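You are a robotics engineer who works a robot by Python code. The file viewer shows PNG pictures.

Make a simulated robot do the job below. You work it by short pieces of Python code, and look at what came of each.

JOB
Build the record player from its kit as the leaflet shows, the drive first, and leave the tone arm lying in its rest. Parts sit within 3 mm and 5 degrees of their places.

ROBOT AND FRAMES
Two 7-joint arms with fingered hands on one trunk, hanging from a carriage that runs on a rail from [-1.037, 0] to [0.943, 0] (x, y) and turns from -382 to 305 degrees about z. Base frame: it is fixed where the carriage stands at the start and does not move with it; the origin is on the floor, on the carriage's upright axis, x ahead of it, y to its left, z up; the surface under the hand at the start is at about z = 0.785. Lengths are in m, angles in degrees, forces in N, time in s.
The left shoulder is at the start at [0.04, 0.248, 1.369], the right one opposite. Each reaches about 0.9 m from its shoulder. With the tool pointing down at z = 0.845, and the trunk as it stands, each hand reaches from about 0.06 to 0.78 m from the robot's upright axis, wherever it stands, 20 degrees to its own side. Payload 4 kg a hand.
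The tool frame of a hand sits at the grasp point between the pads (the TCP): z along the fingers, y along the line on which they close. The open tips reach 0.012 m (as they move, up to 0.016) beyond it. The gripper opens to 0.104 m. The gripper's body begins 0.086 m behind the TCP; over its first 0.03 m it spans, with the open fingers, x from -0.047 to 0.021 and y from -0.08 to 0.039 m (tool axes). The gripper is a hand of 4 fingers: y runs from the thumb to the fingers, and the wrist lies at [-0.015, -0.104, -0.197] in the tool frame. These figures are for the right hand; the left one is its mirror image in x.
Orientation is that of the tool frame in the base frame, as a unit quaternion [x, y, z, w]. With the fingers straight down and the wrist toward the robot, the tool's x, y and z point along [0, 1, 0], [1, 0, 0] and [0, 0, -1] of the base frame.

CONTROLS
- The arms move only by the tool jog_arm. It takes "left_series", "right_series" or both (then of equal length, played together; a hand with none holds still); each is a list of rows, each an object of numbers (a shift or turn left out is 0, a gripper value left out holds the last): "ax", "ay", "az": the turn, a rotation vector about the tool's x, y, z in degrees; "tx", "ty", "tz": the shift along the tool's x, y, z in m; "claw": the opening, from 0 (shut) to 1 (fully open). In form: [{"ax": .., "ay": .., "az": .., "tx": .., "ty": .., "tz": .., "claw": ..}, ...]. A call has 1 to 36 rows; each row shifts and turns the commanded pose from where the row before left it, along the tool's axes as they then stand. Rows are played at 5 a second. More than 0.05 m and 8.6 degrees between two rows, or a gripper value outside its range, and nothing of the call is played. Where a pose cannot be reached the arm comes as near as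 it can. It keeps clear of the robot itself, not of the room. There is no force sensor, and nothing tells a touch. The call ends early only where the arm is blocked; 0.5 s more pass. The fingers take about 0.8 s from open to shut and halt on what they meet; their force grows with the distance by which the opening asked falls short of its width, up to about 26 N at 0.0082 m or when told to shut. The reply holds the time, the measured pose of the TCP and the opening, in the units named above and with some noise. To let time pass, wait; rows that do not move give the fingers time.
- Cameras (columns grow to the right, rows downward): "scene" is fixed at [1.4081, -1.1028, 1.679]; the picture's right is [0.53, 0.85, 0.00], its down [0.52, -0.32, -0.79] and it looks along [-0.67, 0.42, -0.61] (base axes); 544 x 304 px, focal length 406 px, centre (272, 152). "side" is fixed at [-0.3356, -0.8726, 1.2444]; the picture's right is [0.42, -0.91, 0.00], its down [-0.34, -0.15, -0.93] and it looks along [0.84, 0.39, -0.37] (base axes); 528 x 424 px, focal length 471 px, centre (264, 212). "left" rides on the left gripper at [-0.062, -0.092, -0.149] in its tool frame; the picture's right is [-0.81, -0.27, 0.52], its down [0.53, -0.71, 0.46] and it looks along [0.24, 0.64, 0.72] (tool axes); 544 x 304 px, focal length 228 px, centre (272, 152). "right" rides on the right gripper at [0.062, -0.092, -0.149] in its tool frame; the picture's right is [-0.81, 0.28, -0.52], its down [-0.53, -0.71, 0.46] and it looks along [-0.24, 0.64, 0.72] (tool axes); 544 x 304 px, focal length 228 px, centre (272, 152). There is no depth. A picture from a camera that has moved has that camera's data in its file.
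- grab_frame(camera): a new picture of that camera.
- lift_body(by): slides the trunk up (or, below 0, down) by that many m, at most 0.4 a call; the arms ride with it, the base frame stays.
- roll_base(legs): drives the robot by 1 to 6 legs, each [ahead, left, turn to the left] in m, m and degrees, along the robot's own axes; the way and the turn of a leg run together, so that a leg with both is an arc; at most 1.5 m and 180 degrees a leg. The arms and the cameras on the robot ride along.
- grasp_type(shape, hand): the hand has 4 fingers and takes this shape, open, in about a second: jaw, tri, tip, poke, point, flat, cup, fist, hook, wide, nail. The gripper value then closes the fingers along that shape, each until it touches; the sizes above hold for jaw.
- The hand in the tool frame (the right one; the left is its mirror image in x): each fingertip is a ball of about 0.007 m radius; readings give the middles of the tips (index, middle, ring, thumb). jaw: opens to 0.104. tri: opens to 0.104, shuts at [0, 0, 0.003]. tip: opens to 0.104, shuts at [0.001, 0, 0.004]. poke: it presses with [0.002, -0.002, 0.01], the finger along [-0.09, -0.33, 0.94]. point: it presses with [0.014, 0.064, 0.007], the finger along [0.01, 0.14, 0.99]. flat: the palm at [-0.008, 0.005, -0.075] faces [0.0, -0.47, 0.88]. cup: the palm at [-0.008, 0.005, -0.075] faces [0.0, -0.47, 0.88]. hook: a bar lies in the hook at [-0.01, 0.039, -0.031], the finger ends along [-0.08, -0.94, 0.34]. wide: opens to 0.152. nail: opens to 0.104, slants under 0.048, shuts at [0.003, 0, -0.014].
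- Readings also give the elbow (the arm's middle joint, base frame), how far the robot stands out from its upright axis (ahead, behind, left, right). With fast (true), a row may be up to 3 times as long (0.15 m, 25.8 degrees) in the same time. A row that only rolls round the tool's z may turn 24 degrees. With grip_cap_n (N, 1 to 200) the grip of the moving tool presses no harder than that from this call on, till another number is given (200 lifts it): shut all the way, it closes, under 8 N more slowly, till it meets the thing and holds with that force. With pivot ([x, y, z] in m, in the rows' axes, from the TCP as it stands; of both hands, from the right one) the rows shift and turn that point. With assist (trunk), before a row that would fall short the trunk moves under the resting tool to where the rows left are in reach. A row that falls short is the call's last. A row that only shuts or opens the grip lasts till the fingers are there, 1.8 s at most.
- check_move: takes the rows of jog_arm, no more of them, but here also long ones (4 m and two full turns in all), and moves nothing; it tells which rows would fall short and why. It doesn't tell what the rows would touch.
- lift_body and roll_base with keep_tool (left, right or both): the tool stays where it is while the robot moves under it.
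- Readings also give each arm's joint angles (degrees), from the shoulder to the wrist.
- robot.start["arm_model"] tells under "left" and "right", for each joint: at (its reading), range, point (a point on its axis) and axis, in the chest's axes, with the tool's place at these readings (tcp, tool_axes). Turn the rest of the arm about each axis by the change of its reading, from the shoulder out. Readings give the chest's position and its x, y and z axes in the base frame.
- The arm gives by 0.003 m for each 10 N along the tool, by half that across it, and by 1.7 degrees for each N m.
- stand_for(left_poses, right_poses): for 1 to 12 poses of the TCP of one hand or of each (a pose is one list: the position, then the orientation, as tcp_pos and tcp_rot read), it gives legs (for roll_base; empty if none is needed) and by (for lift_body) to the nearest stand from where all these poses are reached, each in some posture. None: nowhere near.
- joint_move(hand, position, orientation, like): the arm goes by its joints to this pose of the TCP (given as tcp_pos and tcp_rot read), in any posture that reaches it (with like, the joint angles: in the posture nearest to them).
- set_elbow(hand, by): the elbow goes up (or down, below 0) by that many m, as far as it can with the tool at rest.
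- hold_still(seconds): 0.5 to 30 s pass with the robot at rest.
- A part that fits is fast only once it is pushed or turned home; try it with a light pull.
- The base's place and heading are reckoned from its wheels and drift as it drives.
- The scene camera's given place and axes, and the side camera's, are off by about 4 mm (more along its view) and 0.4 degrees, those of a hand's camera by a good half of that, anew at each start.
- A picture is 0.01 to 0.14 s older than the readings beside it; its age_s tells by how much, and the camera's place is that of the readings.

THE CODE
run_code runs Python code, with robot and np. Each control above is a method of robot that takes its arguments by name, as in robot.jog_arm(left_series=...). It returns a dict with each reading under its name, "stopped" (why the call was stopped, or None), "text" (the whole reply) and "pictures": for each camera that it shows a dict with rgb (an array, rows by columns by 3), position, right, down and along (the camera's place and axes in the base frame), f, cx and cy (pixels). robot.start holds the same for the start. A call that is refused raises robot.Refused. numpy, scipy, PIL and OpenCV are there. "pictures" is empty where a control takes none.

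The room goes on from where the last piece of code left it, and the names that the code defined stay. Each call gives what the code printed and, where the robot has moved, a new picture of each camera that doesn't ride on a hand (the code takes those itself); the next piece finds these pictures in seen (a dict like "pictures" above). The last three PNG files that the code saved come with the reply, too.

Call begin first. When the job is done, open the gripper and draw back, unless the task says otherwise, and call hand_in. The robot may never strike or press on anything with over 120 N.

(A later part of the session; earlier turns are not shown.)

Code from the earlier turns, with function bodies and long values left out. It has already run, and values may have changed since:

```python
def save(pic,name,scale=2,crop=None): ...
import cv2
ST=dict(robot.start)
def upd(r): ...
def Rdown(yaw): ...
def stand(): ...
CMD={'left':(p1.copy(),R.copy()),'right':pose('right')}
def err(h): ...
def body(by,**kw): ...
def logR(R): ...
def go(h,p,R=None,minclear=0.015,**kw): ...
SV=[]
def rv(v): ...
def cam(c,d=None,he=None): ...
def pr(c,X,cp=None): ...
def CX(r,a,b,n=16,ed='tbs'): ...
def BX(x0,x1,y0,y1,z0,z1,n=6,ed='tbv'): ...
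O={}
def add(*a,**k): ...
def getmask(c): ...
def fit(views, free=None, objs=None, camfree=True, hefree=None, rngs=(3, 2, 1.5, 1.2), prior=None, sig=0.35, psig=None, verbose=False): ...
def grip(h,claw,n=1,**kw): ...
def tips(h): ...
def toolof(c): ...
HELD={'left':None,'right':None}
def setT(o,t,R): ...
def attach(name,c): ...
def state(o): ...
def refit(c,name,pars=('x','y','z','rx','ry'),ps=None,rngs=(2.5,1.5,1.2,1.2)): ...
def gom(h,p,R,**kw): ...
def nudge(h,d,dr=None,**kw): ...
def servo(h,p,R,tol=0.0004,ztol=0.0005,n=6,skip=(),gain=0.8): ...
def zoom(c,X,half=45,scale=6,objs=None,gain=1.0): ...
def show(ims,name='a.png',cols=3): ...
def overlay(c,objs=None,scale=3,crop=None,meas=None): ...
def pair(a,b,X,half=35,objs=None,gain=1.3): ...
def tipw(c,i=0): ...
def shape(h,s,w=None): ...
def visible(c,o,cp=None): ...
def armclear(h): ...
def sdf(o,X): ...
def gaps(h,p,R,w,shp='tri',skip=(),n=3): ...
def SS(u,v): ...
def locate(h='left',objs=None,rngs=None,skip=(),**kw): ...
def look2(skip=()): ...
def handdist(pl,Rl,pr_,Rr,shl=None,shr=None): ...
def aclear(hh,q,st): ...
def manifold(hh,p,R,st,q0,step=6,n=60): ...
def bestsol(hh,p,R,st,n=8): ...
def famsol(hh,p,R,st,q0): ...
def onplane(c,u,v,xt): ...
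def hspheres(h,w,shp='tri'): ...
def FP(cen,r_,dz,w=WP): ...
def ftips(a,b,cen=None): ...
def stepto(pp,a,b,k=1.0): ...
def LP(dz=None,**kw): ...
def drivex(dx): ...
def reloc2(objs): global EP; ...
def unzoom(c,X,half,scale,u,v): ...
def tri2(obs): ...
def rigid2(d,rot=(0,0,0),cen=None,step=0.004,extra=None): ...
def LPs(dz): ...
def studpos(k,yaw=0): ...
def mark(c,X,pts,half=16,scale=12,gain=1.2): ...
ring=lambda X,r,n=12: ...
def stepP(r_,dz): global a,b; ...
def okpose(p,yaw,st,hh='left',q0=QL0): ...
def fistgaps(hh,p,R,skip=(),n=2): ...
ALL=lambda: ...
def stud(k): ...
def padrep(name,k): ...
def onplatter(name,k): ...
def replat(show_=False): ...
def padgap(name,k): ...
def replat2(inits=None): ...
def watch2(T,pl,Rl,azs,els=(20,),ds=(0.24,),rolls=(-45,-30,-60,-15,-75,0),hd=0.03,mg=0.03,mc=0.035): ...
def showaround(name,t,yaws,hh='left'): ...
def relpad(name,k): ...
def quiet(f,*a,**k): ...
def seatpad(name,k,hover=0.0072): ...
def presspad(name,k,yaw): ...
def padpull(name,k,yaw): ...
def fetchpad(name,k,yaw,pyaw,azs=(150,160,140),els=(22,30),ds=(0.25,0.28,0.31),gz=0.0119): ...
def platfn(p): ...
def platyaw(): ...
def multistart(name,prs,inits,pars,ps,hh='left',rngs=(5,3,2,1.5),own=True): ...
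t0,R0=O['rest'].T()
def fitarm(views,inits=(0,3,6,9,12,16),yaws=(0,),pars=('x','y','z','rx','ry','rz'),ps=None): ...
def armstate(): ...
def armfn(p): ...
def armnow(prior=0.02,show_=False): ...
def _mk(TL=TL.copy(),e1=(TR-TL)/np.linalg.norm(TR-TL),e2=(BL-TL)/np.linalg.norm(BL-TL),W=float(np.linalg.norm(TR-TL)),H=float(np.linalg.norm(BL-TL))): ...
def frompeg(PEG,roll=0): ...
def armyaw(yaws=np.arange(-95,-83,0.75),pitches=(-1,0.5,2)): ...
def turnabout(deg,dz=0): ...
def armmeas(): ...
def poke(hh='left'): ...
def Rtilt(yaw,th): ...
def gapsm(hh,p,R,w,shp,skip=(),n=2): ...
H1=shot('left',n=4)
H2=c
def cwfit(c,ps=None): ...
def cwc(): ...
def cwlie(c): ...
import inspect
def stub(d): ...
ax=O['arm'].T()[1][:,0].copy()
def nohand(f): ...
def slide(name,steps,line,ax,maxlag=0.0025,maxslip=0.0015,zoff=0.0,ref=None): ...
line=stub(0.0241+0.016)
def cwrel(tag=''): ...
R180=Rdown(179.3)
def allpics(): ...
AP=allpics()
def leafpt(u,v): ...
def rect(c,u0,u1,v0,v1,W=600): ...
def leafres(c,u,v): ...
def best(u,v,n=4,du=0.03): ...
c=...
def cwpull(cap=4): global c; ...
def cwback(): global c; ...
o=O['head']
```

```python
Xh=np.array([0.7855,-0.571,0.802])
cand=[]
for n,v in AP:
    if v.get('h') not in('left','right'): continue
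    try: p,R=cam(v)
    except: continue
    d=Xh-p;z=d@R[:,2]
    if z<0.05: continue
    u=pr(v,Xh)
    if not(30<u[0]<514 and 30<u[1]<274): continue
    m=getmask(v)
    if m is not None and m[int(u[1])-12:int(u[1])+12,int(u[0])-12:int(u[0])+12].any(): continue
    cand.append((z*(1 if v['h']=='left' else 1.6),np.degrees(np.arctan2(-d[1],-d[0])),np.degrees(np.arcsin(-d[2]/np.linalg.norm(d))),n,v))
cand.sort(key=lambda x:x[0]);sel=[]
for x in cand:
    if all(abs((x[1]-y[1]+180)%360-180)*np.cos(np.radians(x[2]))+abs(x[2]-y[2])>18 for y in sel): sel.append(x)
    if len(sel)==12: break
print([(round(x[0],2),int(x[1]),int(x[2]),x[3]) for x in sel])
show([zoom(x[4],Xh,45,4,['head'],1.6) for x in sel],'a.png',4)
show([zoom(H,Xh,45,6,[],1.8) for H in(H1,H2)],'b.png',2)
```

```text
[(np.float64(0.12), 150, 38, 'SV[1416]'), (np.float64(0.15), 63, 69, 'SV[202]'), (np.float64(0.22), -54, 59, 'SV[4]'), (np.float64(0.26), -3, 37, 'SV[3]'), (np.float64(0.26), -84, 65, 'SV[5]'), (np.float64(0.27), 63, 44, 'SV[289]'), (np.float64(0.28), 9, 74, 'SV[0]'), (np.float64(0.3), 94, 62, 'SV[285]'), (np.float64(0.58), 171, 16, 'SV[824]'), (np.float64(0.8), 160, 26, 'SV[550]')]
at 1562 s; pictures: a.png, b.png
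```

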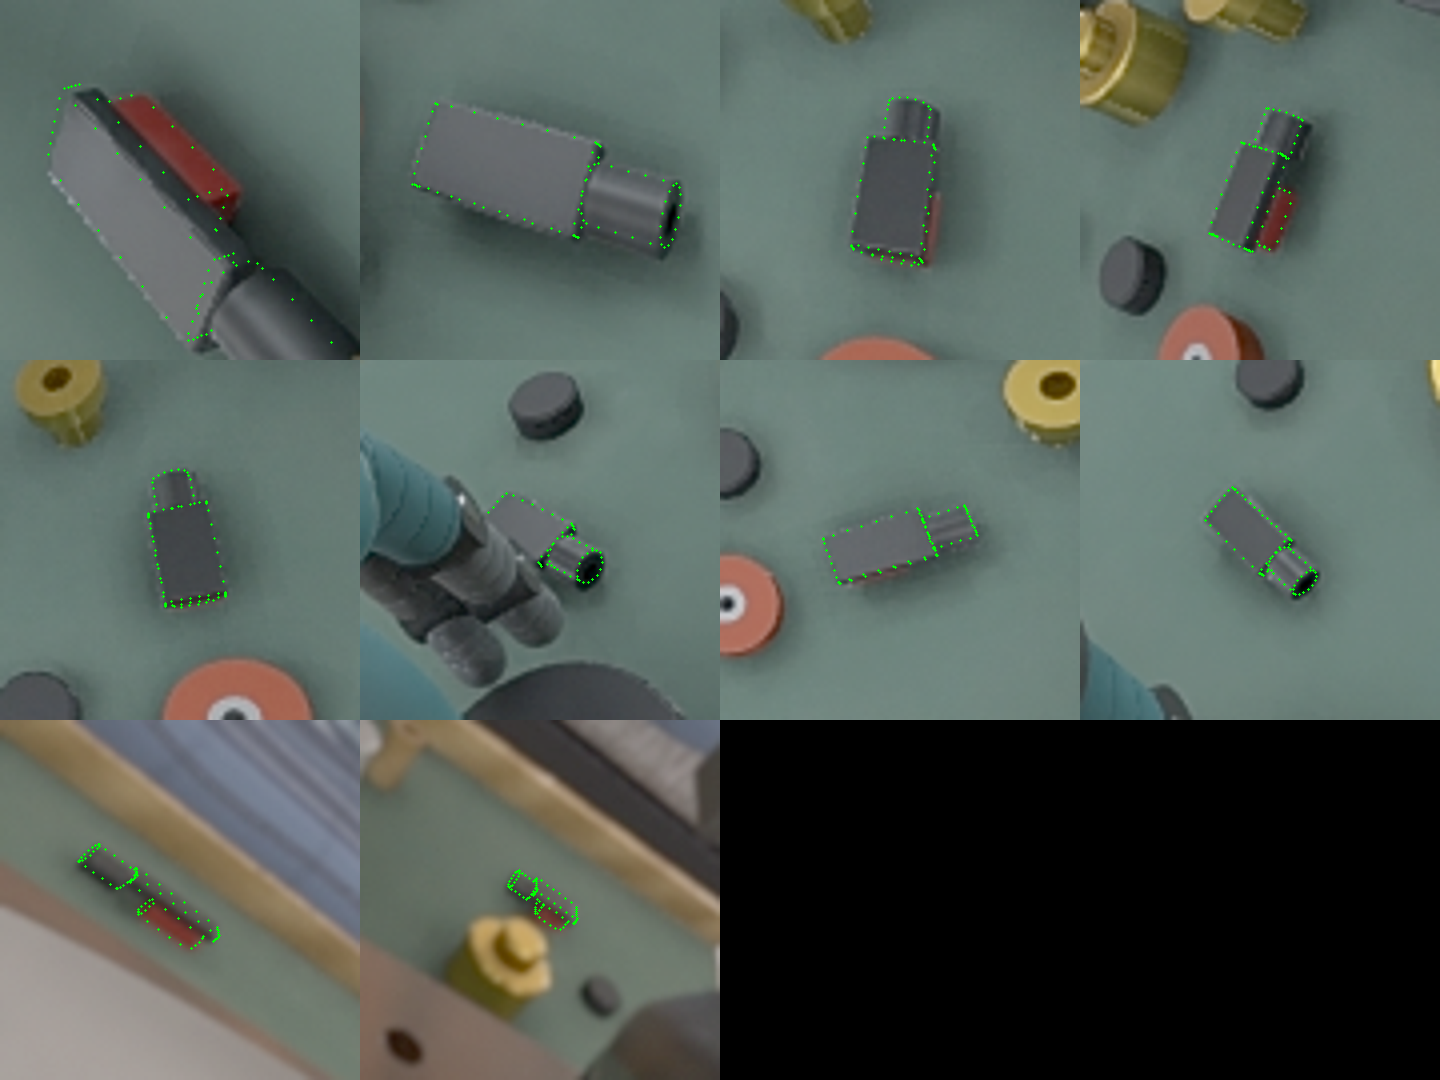

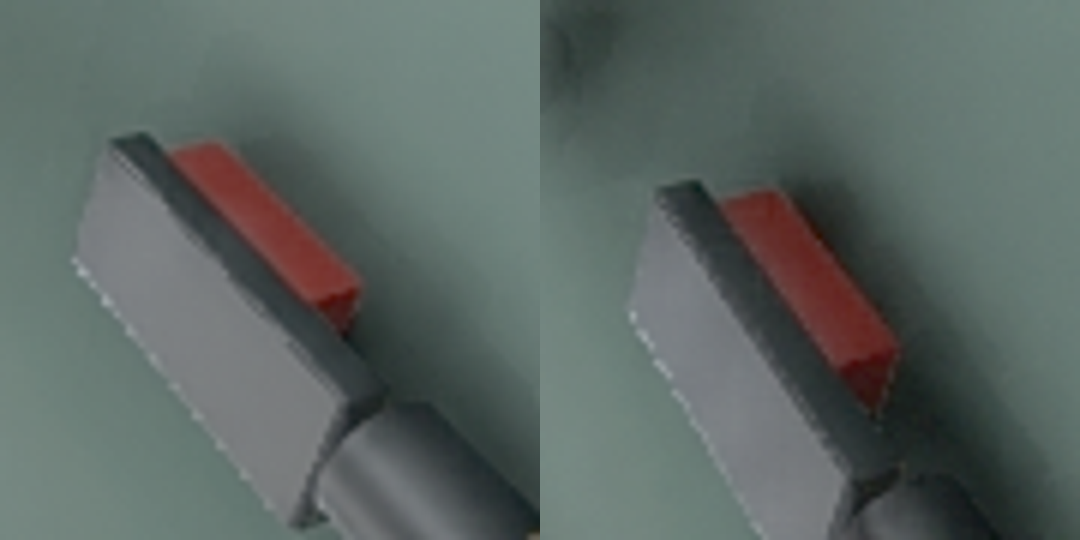

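```python
u1=lambda u,v:(H1,unzoom(H1,Xh,45,6,u,v));u2=lambda u,v:(H2,unzoom(H2,Xh,45,6,u,v));u3=lambda u,v:(SV[202],unzoom(SV[202],Xh,45,4,u,v));u4=lambda u,v:(SV[3],unzoom(SV[3],Xh,45,4,u,v))
for nm,obs in dict(A=[u1(110,140),u2(115,190),u3(77,103)],B=[u1(72,260),u2(88,316),u3(53,185),u4(131,234) if 0 else u3(53,185)],C=[u1(290,524),u3(218,237)],D=[u1(347,402),u2(310,483),u3(242,145)],A2=[u1(147,132),u2(160,180)],D2=[u1(387,395),u2(360,472)],K1=[u1(217,141),u2(237,190)],K2=[u1(360,287),u2(358,350)]).items():
    X_,e_=tri2(obs);print(nm,np.round(X_*1000,1),e_)
```

```text
A [ 778.9 -590.4  806.5] [0.53, 0.23, 0.62]
B [ 793.8 -589.8  807.1] [0.34, 0.32, 0.29, 0.29]
C [ 793.2 -561.9  806.6] [0.06, 0.06]
D [ 778.5 -561.8  806.9] [0.35, 0.2, 0.33]
A2 [ 778.  -589.3  802.6] [0.04, 0.04]
D2 [ 778.2 -561.1  803.2] [0.06, 0.06]
K1 [ 779.4 -587.6  795.2] [0.01, 0.01]
K2 [ 779.3 -570.3  795.6] [0.05, 0.05]
at 1562 s; pictures: none, as the robot has not moved
```

```python
def headfn(p):
    return [BX(-p.a,p.a,-p.l,0,-p.t1,p.t0,n=8,ed='tbv'),CX(p.r,(0,0,0),(0,p.sl,0),n=20,ed='ts'),CX(p.rb,(0,p.sl-0.001,0),(0,p.sl+0.00002,0),n=12,ed='t'),BX(-p.c,p.c,-p.c1,-p.c0,-p.t2,-p.t1,n=6,ed='bv')]
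add('head',headfn,(0.7857,-0.5618,0.8025),yaw=0.5,a=0.0075,l=0.028,t0=0.0045,t1=-0.0005,r=0.0052,sl=0.012,rb=0.003,c=0.006,c0=0.009,c1=0.026,t2=0.0075);O['head'].use=False
HV=[dict(v) for v in [H1,H2,SV[202],SV[4],SV[3],SV[5],SV[0],SV[285]]]
for v in HV: v['d']=v['d'].copy();v['old']=True;v['prior']=np.array([.0012]*3+[.003]*3)
on={k:O[k].on for k in O}
for k in O:O[k].on=k=='head'
r=fit(HV,{'head':['x','y','z','rx','ry','rz','a','l','t0','t1','r','sl','rb','c','c0','c1','t2']},objs=['head'],rngs=(4,3,2,1.5,1.2),psig=dict(x=.001,y=.001,z=.002,rx=.03,ry=.02,rz=.03,a=.001,l=.001,t0=.002,t1=.002,r=.001,sl=.001,rb=.001,c=.001,c0=.002,c1=.002,t2=.002),verbose=True)
show([zoom(v,Xh,hf,180/hf,['head'],1.8) for v,hf in zip(HV,(60,60,45,30,30,30,30,30))],'a.png',4)
for k in on:O[k].on=on[k]
```

```text
head (0.37, 645) x=785.9(0.5) y=-562.3(0.4) z=801.9(0.7) rx=0.6(0.2) ry=1.0(0.3) rz=-0.1(0.1) a=7.6(0.0) l=28.2(0.1) t0=6.4(0.1) t1=-1.6(0.2) r=5.6(0.1) sl=11.5(0.1) rb=5.6(0.1) c=6.5(0.1) c0=9.0(0.1) c1=26.1(0.1) t2=5.8(0.2)
at 1562 s; pictures: a.png
```

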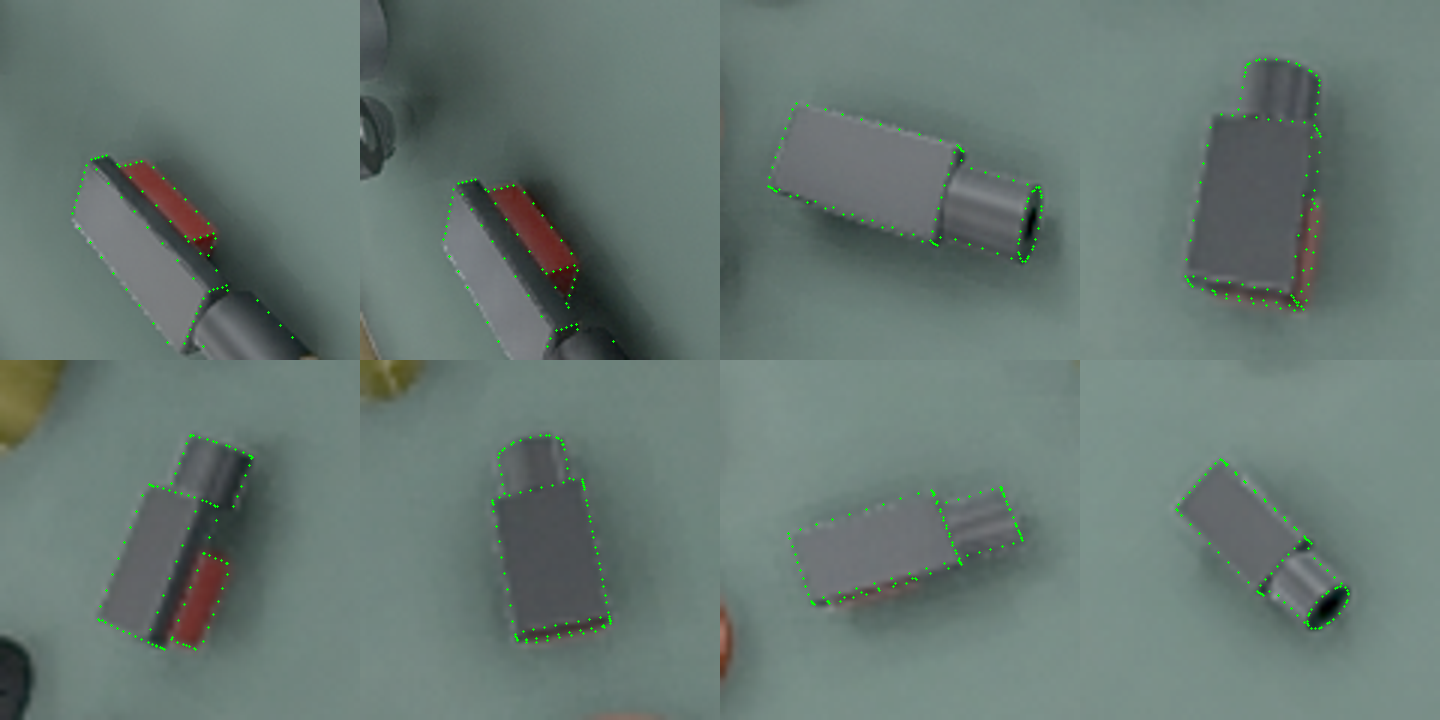

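```python
O['head'].p.update(rb=0.003,t0=0.0062,t1=-0.002,t2=0.0059,r=0.0055,sl=0.0117,z=0.8011,rx=0.,ry=0.)
st=stand();print(st,ST['left_joint angles'],CMD['left'][0])
gH=np.array([0.7859,-0.5763,0.8085]);pD=np.array([0.5752,-0.6467,0.8894])
for p in(gH,pD,pD+[0,-0.015,0]):
    print(p,famsol('left',p,Rdown(180),st,ST['left_joint angles']),gapsm('left',p,Rdown(180),0.028,'tri',skip=('head',)),round(handdist(p,Rdown(180),*CMD['right'],shl='tri'),3))
```

```text
(0.4996, np.float64(-113.04210261374088), 1.3313) [23.2, 73.7, -51.6, 117.4, 86.6, -42.5, -39.2] [ 0.5725 -0.4598  0.9215]
[ 0.7859 -0.5763  0.8085] (54.7, 0.171, [6, 61, -25, 70, 109, -60, -94], [0.95, -0.28, 1.17]) [('rim', 55.2), ('stand', 88.1), ('mat', 25.6)] 0.294
[ 0.5752 -0.6467  0.8894] (59.5, 0.158, [45, 52, -60, 72, 102, -55, -66], [0.87, -0.38, 1.19]) [('arm', 13.4), ('knobA', 32.4), ('mat', 106.5)] 0.096
[ 0.5752 -0.6617  0.8894] (57.9, 0.16, [50, 51, -65, 68, 106, -55, -69], [0.86, -0.39, 1.2]) [('arm', 22.6), ('knobA', 32.0), ('mat', 106.5)] 0.105
at 1562 s; pictures: none, as the robot has not moved
```

```python
nudge('left',[0,0,0.015]);go('left',[0.68,-0.48,0.935],Rdown(180),quiet=True);shape('left','tri',0.030)
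print(ST['left_width'],tips('left'))
go('left',[0.786-0.003,-0.576,0.90],Rdown(180),quiet=True);go('left',[0.786-0.003,-0.576,0.845],Rdown(180),step=0.015,quiet=True)
O['hand_left'].on=False;c=locate('left',skip=('head',));print(c['fit'],np.round(c['cov']*1000,2),toolof(c)[0]);t0=O['head'].T()[0]
r=refit(c,'head',('x','y','rz'),dict(x=.002,y=.002,rz=.03),(4,2.5,1.5,1.2));print(r,state('head'),np.round((O['head'].T()[0]-t0)*1000,1))
save(overlay(c,None,2),'a.png',1);show([zoom(c,Xh,40,6,['head'],1.6),zoom(c,Xh,40,6,[],1.6)],'b.png',2);print(tips('left'))
```

```text
0.0308 [[-0.0094  0.0219  0.0045]
 [ 0.0086  0.0216  0.0036]
 [ 0.0248 -0.0087 -0.0549]
 [-0.0002 -0.0217  0.0023]]
left at [ 0.7868 -0.5764  0.9059] err mm/deg [ 3.8 -0.4  5.9] [ 0.2 -0.1 -0.2] w 0.0313
Traceback (most recent call last):
  File "code269", line 3, in <module>
    go('left',[0.786-0.003,-0.576,0.90],Rdown(180),quiet=True);go('left',[0.786-0.003,-0.576,0.845],Rdown(180),step=0.015,quiet=True)
    ~~^^^^^^^^^^^^^^^^^^^^^^^^^^^^^^^^^^^^^^^^^^^^^^^^^^^^^^^^
  File "code13", line 33, in go
    return goto(h,p,R,**kw)
  File "code51", line 11, in goto
    if bad: CMD[h]=pose(h);raise Off()
                           ^^^^^^^^^^^
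Off
at 1568 s; pictures: scene, side
```

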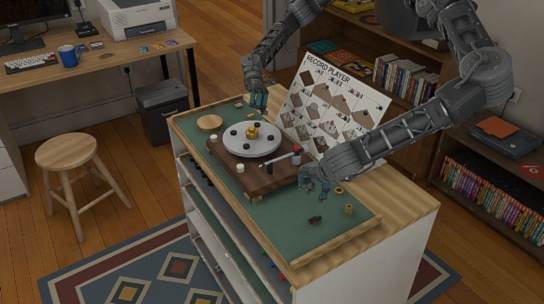

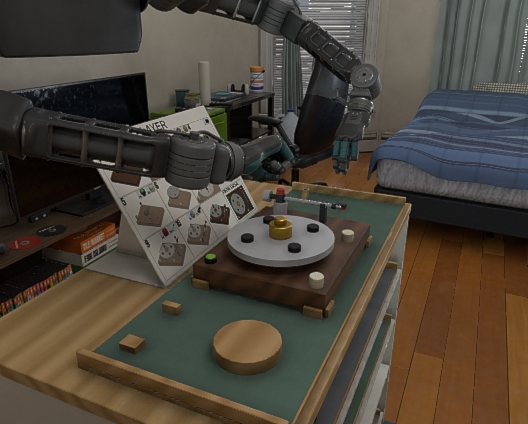

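```python
gom('left',[0.786,-0.576,0.845],Rdown(180),step=0.015,quiet=True)
O['hand_left'].on=False;c=locate('left',skip=('head',));print(c['fit'],np.round(c['cov']*1000,2),toolof(c)[0]);t0=O['head'].T()[0]
r=refit(c,'head',('x','y','rz'),dict(x=.002,y=.002,rz=.03),(4,2.5,1.5,1.2));print(r,state('head'),np.round((O['head'].T()[0]-t0)*1000,1))
save(overlay(c,None,2),'a.png',1);show([zoom(c,Xh,40,6,['head'],1.6),zoom(c,Xh,40,6,[],1.6)],'b.png',2);print(tips('left'))
```

```text
{'plinth': (0.21, 27), 'knobA': (0.5, 27), 'post': (0.2, 30), 'stand': (0.23, 60), 'rim': (0.6, 1), 'restring': (0.33, 43), 'postring': (0.31, 16), 'rest': (0.48, 59), 'platter': (0.29, 143), 'arm': (0.51, 59)} [0.07 0.13 0.16 0.59 0.49 0.25] [ 0.7834 -0.5789  0.8405]
(0.38, 79) head pos [ 785.8 -562.6  801.1] tilt [0. 0.] yaw 0.1 [-0.1 -0.3  0. ]
[[-0.0094  0.0219  0.0045]
 [ 0.0086  0.0216  0.0036]
 [ 0.0247 -0.0075 -0.0548]
 [ 0.     -0.0228  0.003 ]]
at 1570 s; pictures: scene, side, a.png, b.png
```

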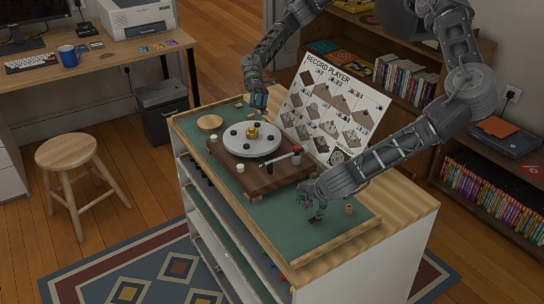

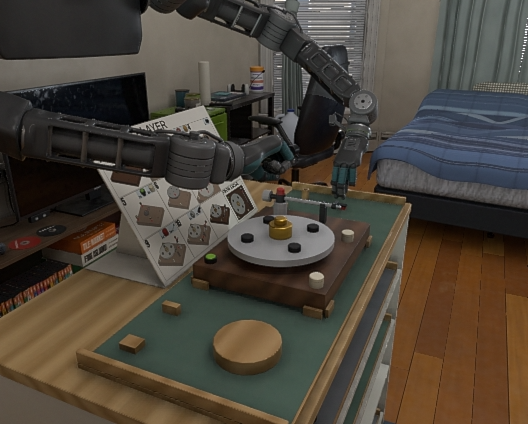

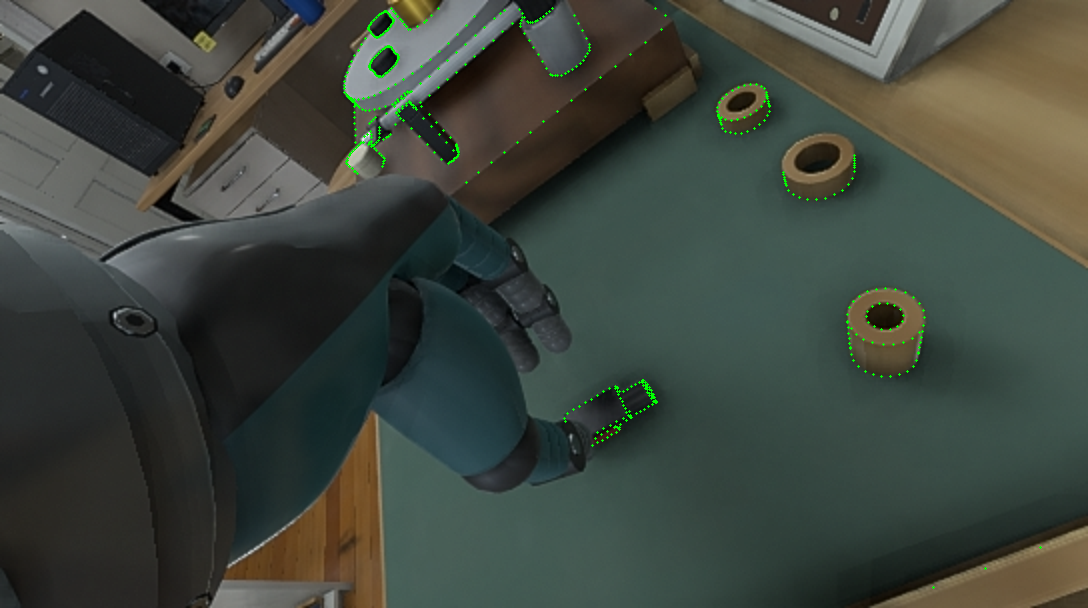

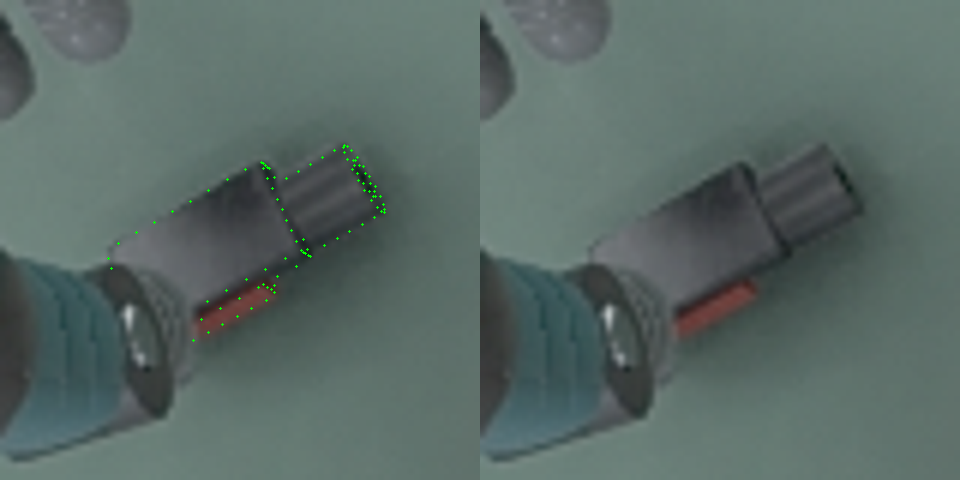

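```python
gH=np.array([0.7858-0.0003,-0.5769,0.8078]);RH=Rdown(180.1)
e=gH-toolof(c)[0];nudge('left',[e[0],e[1],0],logR(RH@toolof(c)[1].T));nudge('left',[0,0,e[2]+0.012],step=0.008)
c=servo('left',gH+[0,0,0.008],RH,tol=0.0008,ztol=0.001,skip=('head',),n=3)
nudge('left',[0,0,-0.005],step=0.003);c=servo('left',gH,RH,tol=0.0005,ztol=0.0005,skip=('head',),n=6)
T0=O['head'].T();r=refit(c,'head',('x','y','rz'),dict(x=.001,y=.001,rz=.03),(2.5,1.5,1.2));print(r,state('head'));setT(O['head'],*T0)
print([np.round((tipw(c,i)-O['head'].T()[0])*1000,1) for i in(0,1,3)])
show([zoom(c,Xh,40,6,['head'],1.6),zoom(c,Xh,40,6,[],1.6)],'b.png',2)
```

```text
servo 1 err [-0.69 -0.22  0.41] [-0.07  0.16  0.  ]
servo 2 err [-0.13 -0.08 -0.46] [-0.07  0.2   0.04]
(0.41, 61) head pos [ 785.4 -563.   801.1] tilt [0. 0.] yaw 1.2
[array([-22.1,  -4.8,   2.6]), array([-21.8, -22.8,   3.5]), array([ 22.6, -14.2,   4.2])]
at 1573 s; pictures: scene, side, b.png
```

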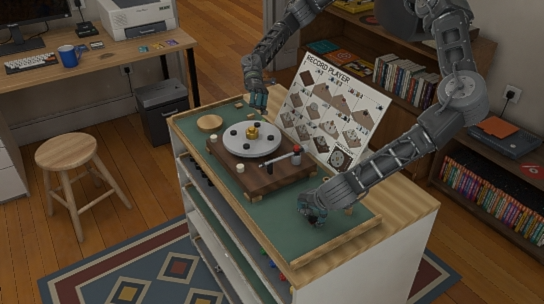

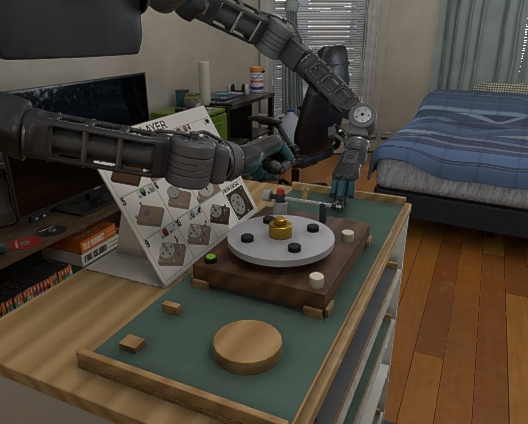

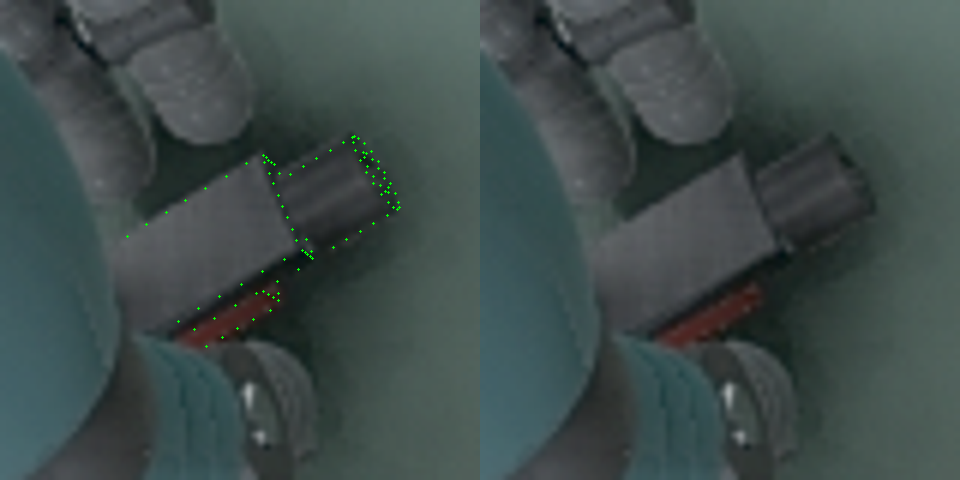

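```python
def hfit(c,tag='',ps=None,pars=('x','y','z','rx','ry','rz'),att=True):
    t0,R0=O['head'].T();r=refit(c,'head',pars,ps or dict(x=.001,y=.001,z=.0006,rx=.04,ry=.06,rz=.04),(3,2,1.3,1.2));t,R=O['head'].T()
    if att: attach('head',c)
    print(tag,r,np.round(t*1000,1),'rot',np.round(np.degrees(logR(R)),1),'moved',np.round((t-t0)*1000,1),np.round(np.degrees(logR(R@R0.T)),1),'w',ST['left_width'],'tips',[np.round((tipw(c,i)-t)@R*1000,1).tolist() for i in(0,1,3)])
grip('left',0,grip_cap_n=6);upd(robot.hold_still(seconds=0.5));c=locate('left',skip=('head',));hfit(c,'closed');i0=[zoom(c,Xh,40,5,['head'],1.8),zoom(c,Xh,40,5,[],1.8)]
show(i0,'b.png',2)
```

```text
closed (0.41, 48) [ 785.9 -562.9  801.2] rot [ 1.1 -1.9  1.4] moved [ 0.1 -0.3  0.1] [ 1.1 -1.9  1.2] w 0.0125 tips [[-12.7, -6.0, 3.7], [-12.2, -21.2, 3.5], [14.8, -13.4, 4.6]]
at 1575 s; pictures: scene, side, b.png
```

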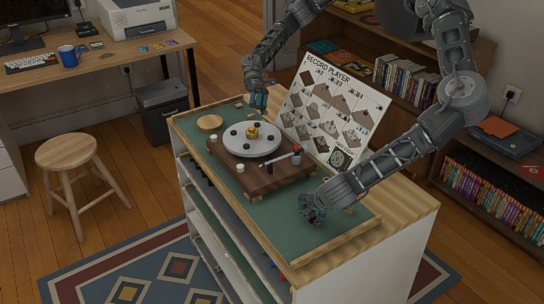

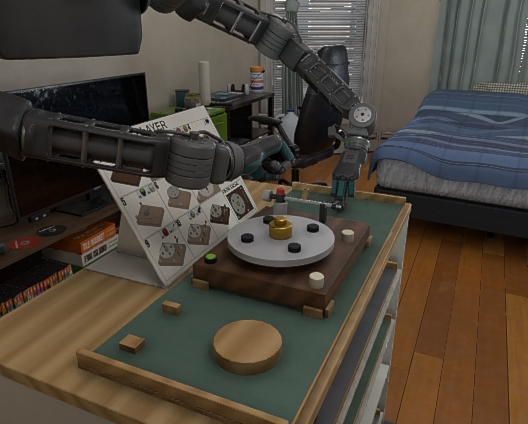

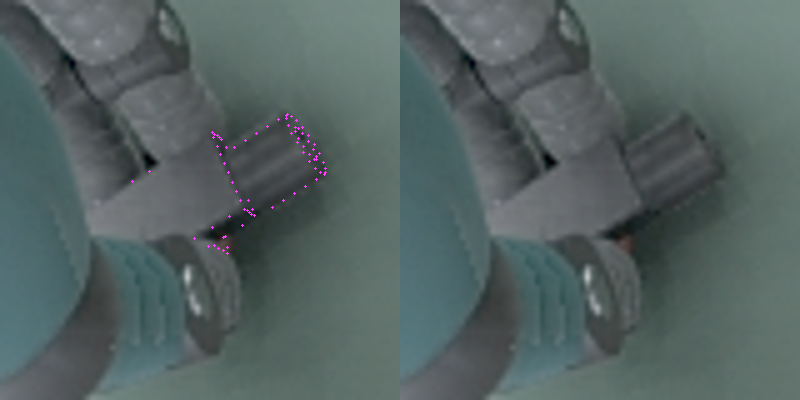

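```python
grip('left',0,grip_cap_n=14);upd(robot.hold_still(seconds=1));c=locate('left');hfit(c,'cap14');i0=[zoom(c,Xh,40,5,['head'],1.8),zoom(c,Xh,40,5,[],1.8)]
body(0.008);c=locate('left');hfit(c,'lifted')
upd(robot.hold_still(seconds=2));c=locate('left');hfit(c,'wait');X_=Xh+[0,0,0.008]
show(i0+[zoom(c,X_,40,5,['head'],1.8),zoom(c,X_,40,5,[],1.8)],'b.png',2)
```

```text
cap14 (0.37, 51) [ 786.3 -562.9  801.1] rot [ 0.7 -1.8  1.4] moved [ 0.1 -0.   0.1] [-0.4  0.1 -0. ] w 0.0111 tips [[-12.8, -4.3, 3.4], [-12.1, -21.4, 3.6], [13.5, -13.8, 4.2]]
lifted (0.39, 54) [ 785.7 -562.2  808.1] rot [-0.2 -2.7  3. ] moved [-0.  0. -0.] [-0.8 -1.   1.6] w 0.0111 tips [[-12.8, -4.0, 3.6], [-12.6, -21.1, 3.5], [13.3, -14.2, 3.8]]
wait (0.4, 55) [ 786.  -562.6  808.6] rot [-0.6 -2.7  3.3] moved [-0. -0. -0.] [-0.4  0.   0.3] w 0.0111 tips [[-12.8, -3.9, 3.6], [-12.7, -21.1, 3.4], [13.2, -14.3, 3.7]]
at 1580 s; pictures: scene, side, b.png
```

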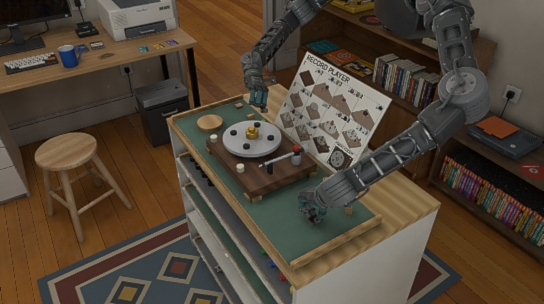

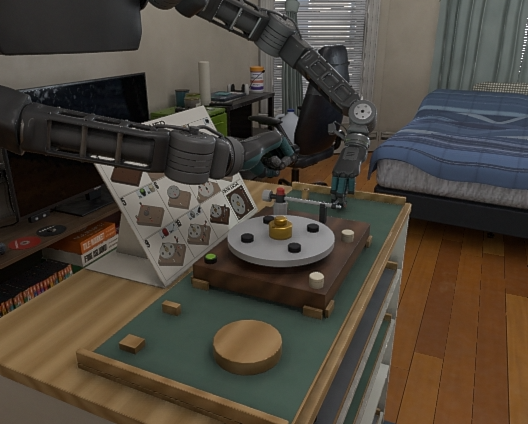

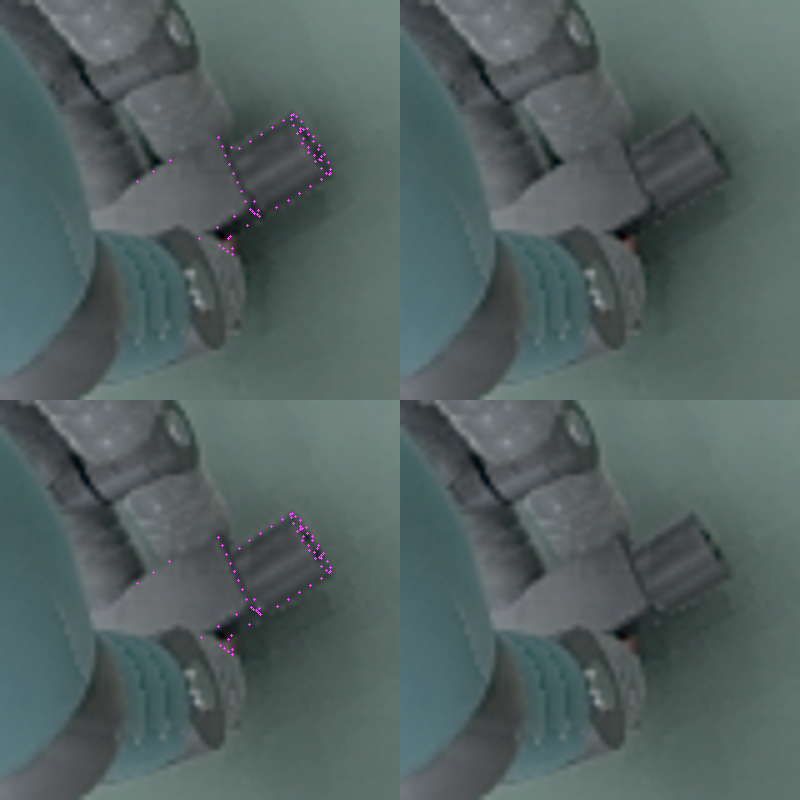

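```python
nudge('left',[0,0,0.04],step=0.01);c=locate('left');hfit(c,'up')
nudge('left',[0,0,0.08],step=0.015)
prs=[]
for yw,p in((215,[0.66,-0.55,0.945]),(255,[0.585,-0.50,0.95]),(215,[0.575,-0.50,0.945]),(180,[0.575,-0.52,0.945])):
    p=np.array(p);print(yw,gaps('left',p,Rdown(yw),0.012,'tri',skip=('head',)),round(handdist(p,Rdown(yw),*CMD['right']),3))
    go('left',p,Rdown(yw),step=0.02,astep=5,quiet=True);print(ST['left_joint angles'],armclear('left'),ST['left_width'])
    if p[0]<0.6: prs.append(look2(skip=('arm',)))
print(HELD['left'][1],np.round(HELD['left'][2],3))
ims=multistart('head',prs,[([0,0,dz],[0,ry,0]) for dz in(-0.001,0.001) for ry in(-3,0,3)],('x','y','z','rx','ry','rz'),dict(x=.0015,y=.0015,z=.0015,rx=.04,ry=.05,rz=.04),rngs=(3,2,1.5))
print(HELD['left'][1],np.round(HELD['left'][2],3));show(ims,'a.png',2)
show([zoom(p[1],toolof(p[0])[0],30,7,[],1.7) for p in prs],'b.png',3)
```

```text
up (0.5, 70) [ 785.4 -562.6  849.6] rot [-5.1 -1.9  5.2] moved [-0.1  0.4 -0.1] [-4.6  0.7  1.8] w 0.0111 tips [[-12.9, -4.1, 3.1], [-13.4, -21.2, 1.5], [12.7, -15.4, 2.8]]
215 [('arm', 75.0), ('rest', 75.7), ('cap', 80.6)] 0.138
[21.0, 84.6, -50.6, 114.5, 72.2, -28.8, -0.7] 0.217 0.0111
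255 [('cap', 37.3), ('post', 44.4), ('arm', 48.7)] 0.086
[18.0, 68.1, -49.0, 129.9, 19.3, -68.2, 72.4] 0.122 0.0111
215 [('cap', 32.2), ('post', 38.8), ('arm', 43.9)] 0.06
[24.5, 75.0, -54.1, 122.7, 48.0, -39.0, 22.6] 0.162 0.0111
180 [('cap', 34.1), ('post', 42.0), ('arm', 44.8)] 0.054
[32.8, 69.8, -55.3, 107.6, 93.3, -46.6, -45.5] 0.198 0.0115
[-0.0143 -0.0003  0.0072] [[-0.09  -0.992 -0.088]
 [-0.996  0.088  0.034]
 [-0.026  0.09  -0.996]]
2.31 (0.54, 271) head pos [ 575.1 -506.5  933.4] tilt [-2.4  4.9] yaw 4.8
2.31 (0.55, 271) head pos [ 575.2 -506.5  933.4] tilt [-2.9  5. ] yaw 4.7
2.30 (0.54, 269) head pos [ 574.9 -506.5  933.4] tilt [-1.7  4.8] yaw 4.8
2.27 (0.55, 276) head pos [ 575.2 -506.5  933.8] tilt [-1.7  6. ] yaw 5.9
[-0.0146 -0.0009  0.0072] [[-0.084 -0.993 -0.08 ]
 [-0.996  0.08   0.047]
 [-0.04   0.084 -0.996]]
at 1591 s; pictures: scene, side, a.png, b.png
```

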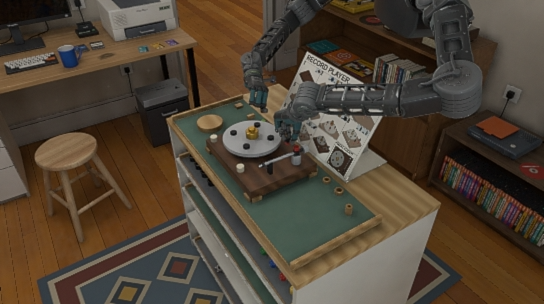

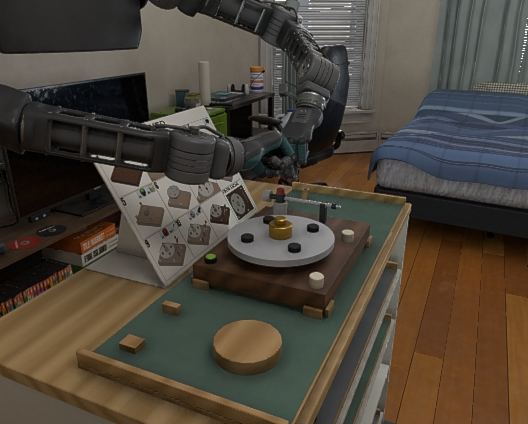

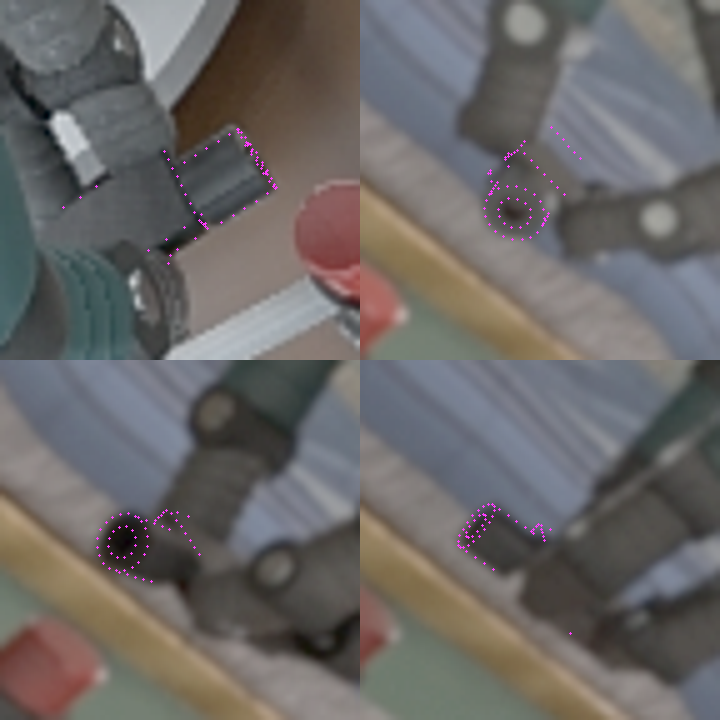

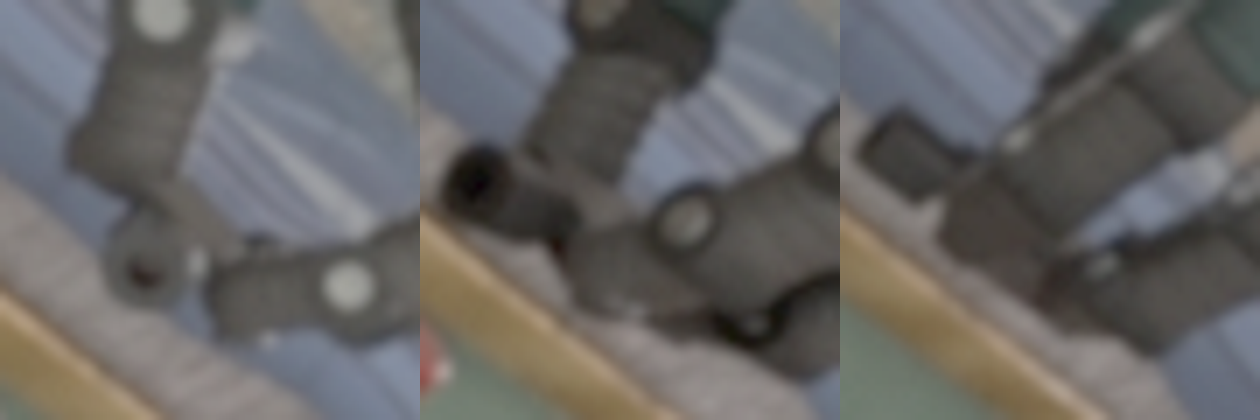

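```python
Ls=[v for v in SV[-14:] if v['h']=='left'];print(len(Ls))
def crop(v,x0=262,y0=162,n=56,s=8,g=1.8):
    a_=(255*(np.asarray(v['rgb'])[y0:y0+n,x0:x0+n]/255.)**(1/g)).astype(np.uint8);return cv2.resize(a_,None,fx=s,fy=s,interpolation=cv2.INTER_CUBIC)
show([crop(v) for v in Ls[-6:]],'a.png',3)
for v in Ls[-6:]: print(np.round(v['tips'][[0,1,3]]*1000,1).tolist())
```

```text
11
[[-9.3, 12.3, 4.1], [7.8, 11.2, 4.1], [-0.4, -14.2, 2.7]]
[[-9.3, 12.3, 4.1], [7.8, 11.2, 4.1], [-0.4, -14.2, 2.7]]
[[-9.3, 12.3, 4.1], [7.8, 11.2, 4.1], [-0.4, -14.2, 2.7]]
[[-9.3, 12.3, 4.1], [7.8, 11.2, 4.1], [-0.4, -14.2, 2.7]]
[[-9.3, 12.3, 4.1], [7.8, 11.2, 4.1], [-0.4, -14.2, 2.7]]
[[-9.6, 10.9, 4.2], [9.7, 10.3, 2.7], [-1.0, -14.5, 3.6]]
at 1591 s; pictures: a.png
```

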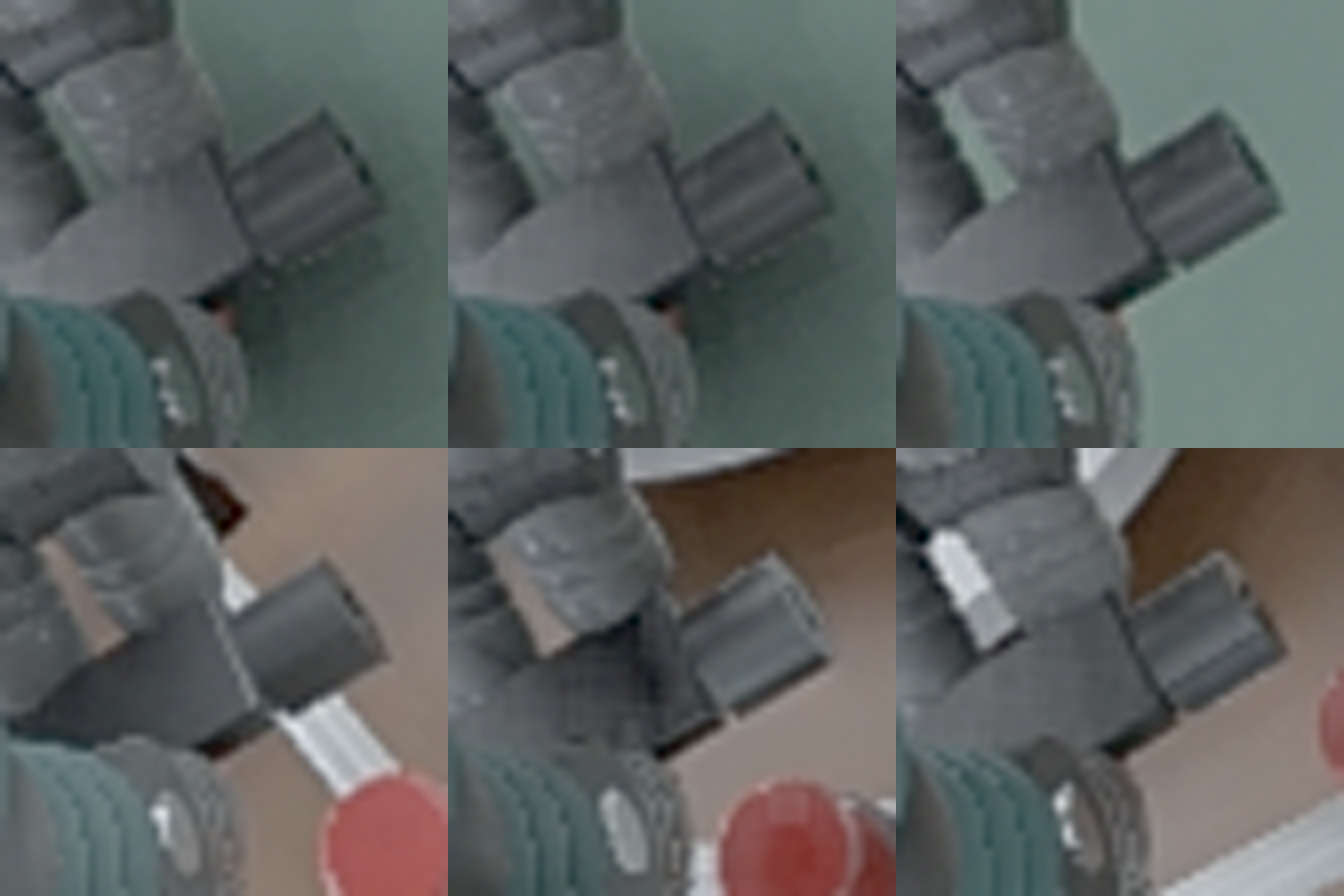

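```python
def headfn(p):
    return [BX(-p.a,p.a,-p.l,0,-p.t1,p.t0,n=10,ed='tbv'),CX(p.r,(0,0,0),(0,p.sl,0),n=24,ed='Ts'),BX(-p.c,p.c,-p.c1,-p.c0,-p.t2,-p.t1,n=6,ed='bv')]
O['head'].fn=headfn
Rl=np.array([[0,-1,0],[-1,0,0],[0,0,-1.]])   # level head in tool axes
def sethead(t,rvec): HELD['left']=('head',np.array(t),Rl@rv(np.radians(rvec)))
def headrel(): return np.round(HELD['left'][1]*1000,1),np.round(np.degrees(logR(Rl.T@HELD['left'][2])),1),'mouth',np.round((HELD['left'][1]+HELD['left'][2][:,1]*O['head'].p['sl'])*1000,1)
print(headrel())
out=[]
for rx in(-4,0,3):
  for ry in(-7,-3,1):
    sethead([-0.0143,-0.0003,0.0068],[rx,ry,3])
    import io,contextlib
    with contextlib.redirect_stdout(io.StringIO()) as f:
        ims=multistart('head',prs,[([0,0,0],[0,0,0])],('x','y','z','rx','ry','rz'),dict(x=.001,y=.001,z=.001,rx=.05,ry=.06,rz=.04),rngs=(2,1.5,1.2,1.2))
    print(rx,ry,f.getvalue()[:18],headrel());out.append((float(f.getvalue()[:4]),HELD['left'],ims))
out.sort(key=lambda x:-x[0]);HELD['left']=out[0][1];show([cv2.resize(i,None,fx=1.6,fy=1.6,interpolation=cv2.INTER_LINEAR) for i in out[0][2]],'a.png',2)
```

```text
(array([-14.6,  -0.9,   7.2]), array([-4.7, -2.5,  4.7]), 'mouth', array([-26.2,   0.1,   8.1]))
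-4 -7 2.90 (0.42, 218) h (array([-14.2,  -0.7,   7.4]), array([-2.2, -3.5,  3. ]), 'mouth', array([-25.9,  -0.1,   7.9]))
-4 -3 2.92 (0.43, 218) h (array([-14.2,  -0.7,   7.5]), array([-2. , -2.9,  2.8]), 'mouth', array([-25.9,  -0.1,   7.9]))
-4 1 2.90 (0.42, 218) h (array([-14.2,  -0.7,   7.5]), array([-1.9, -2.5,  2.8]), 'mouth', array([-25.9,  -0.1,   7.9]))
0 -7 2.92 (0.43, 218) h (array([-14.2,  -0.7,   7.5]), array([-1.5, -3. ,  2.8]), 'mouth', array([-25.9,  -0.1,   7.8]))
0 -3 2.92 (0.44, 224) h (array([-14.2,  -0.6,   7.6]), array([-1. , -2.6,  2.6]), 'mouth', array([-25.9,  -0.1,   7.8]))
0 1 2.92 (0.44, 223) h (array([-14.2,  -0.6,   7.6]), array([-0.9, -1.9,  2.4]), 'mouth', array([-25.9,  -0.1,   7.8]))
3 -7 2.80 (0.46, 220) h (array([-14.2,  -0.5,   7.5]), array([-0.1, -2.1,  3.1]), 'mouth', array([-25.9,   0.2,   7.6]))
3 -3 2.88 (0.43, 218) h (array([-14.2,  -0.5,   7.6]), array([-0. , -2.1,  2.4]), 'mouth', array([-25.9,  -0. ,   7.6]))
3 1 2.88 (0.43, 219) h (array([-14.2,  -0.5,   7.6]), array([-0.2, -1.6,  2.3]), 'mouth', array([-25.9,  -0.1,   7.6]))
at 1591 s; pictures: a.png
```

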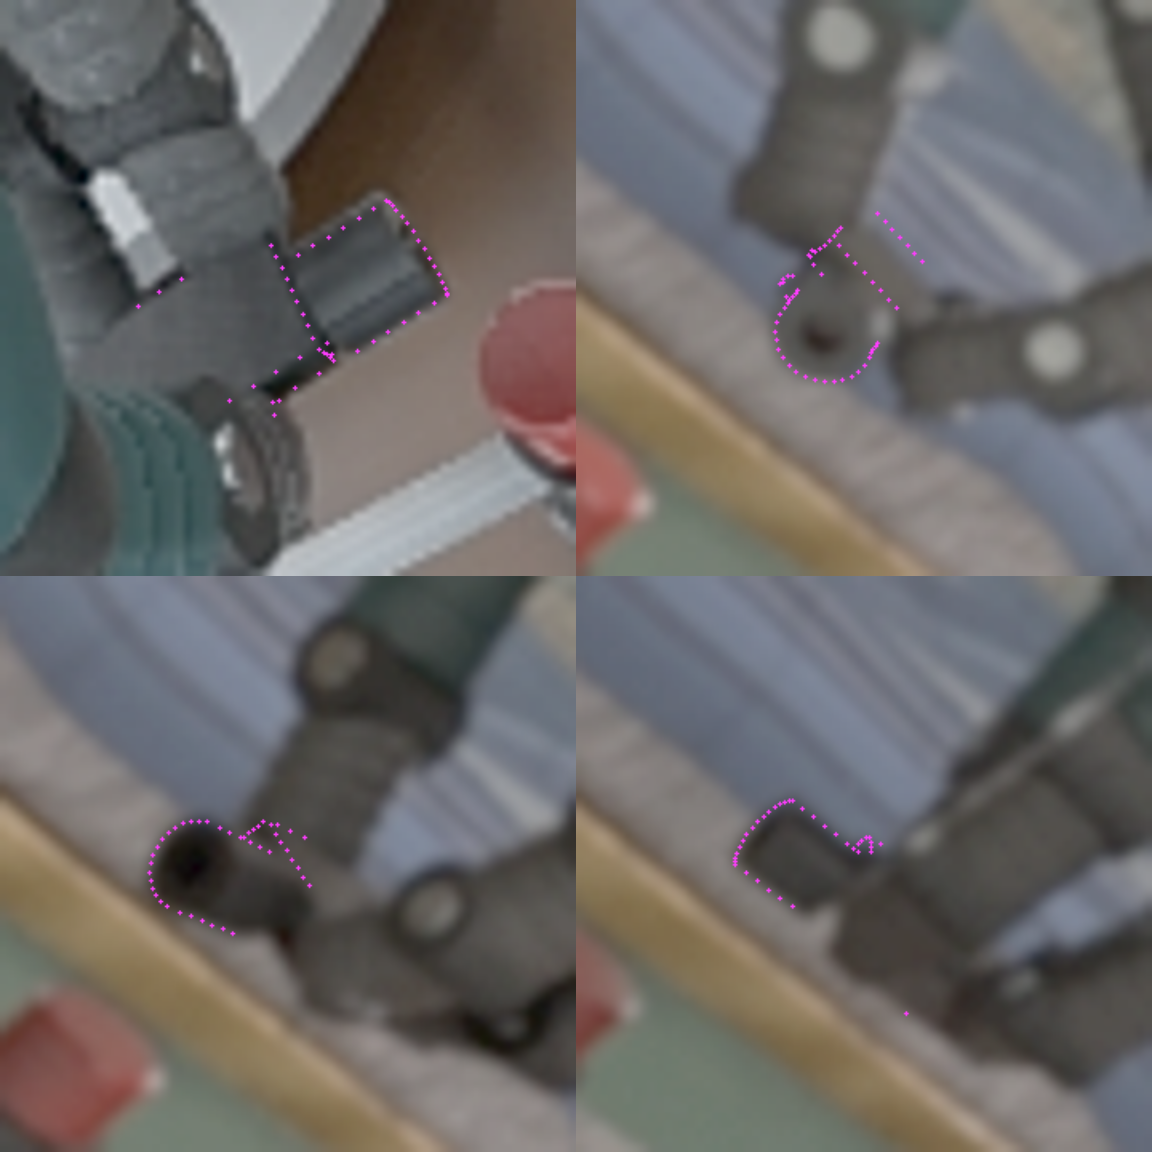

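```python
sethead([-0.0142,-0.0006,0.0075],[-1.2,-2.6,2.7]);print(headrel())
def peg(d): t,R=O['arm'].T();return t+R@np.array([d,0,O['arm'].p['za']])
go('left',[0.575,-0.675,0.945],Rdown(178),step=0.02,quiet=True);go('left',[0.575,-0.675,0.905],Rdown(178),step=0.012,quiet=True)
O['cw'].use=False
a,b=look2(skip=('arm',));print(a['fit'],b['fit'])
r=refit([a,b],'arm',('x','y','z','rx','ry','rz'),dict(x=.0007,y=.0007,z=.0007,rx=.02,ry=.01,rz=.01),(3,2,1.5,1.2));print(r,armstate(),np.round(peg(0.137)*1000,1))
show(pair(a,b,peg(0.13),28,['arm','head','rest'],1.5)+pair(a,b,peg(0.13),28,[],1.5),'a.png',2);save(overlay(a,None,2),'b.png',1)
```

```text
(array([-14.2,  -0.6,   7.5]), array([-1.2, -2.6,  2.7]), 'mouth', array([-25.9,  -0.1,   7.8]))
{'plinth': (0.36, 31), 'knobA': (0.67, 23), 'knobB': (0.34, 32), 'cap': (0.62, 31), 'post': (0.24, 27), 'rest': (0.54, 59), 'platter': (0.18, 282)} {'plinth': (0.69, 17), 'platter': (0.34, 74), 'knobA': (0.36, 12), 'post': (0.42, 17), 'cap': (0.49, 26), 'rest': (0.6, 38)}
(0.46, 131) hub [ 576.9 -493.3  872.8] pitch(front down) -0.2 roll 0.2 yaw -90.5 [ 575.8 -630.3  882.3]
at 1594 s; pictures: scene, side, a.png, b.png
```

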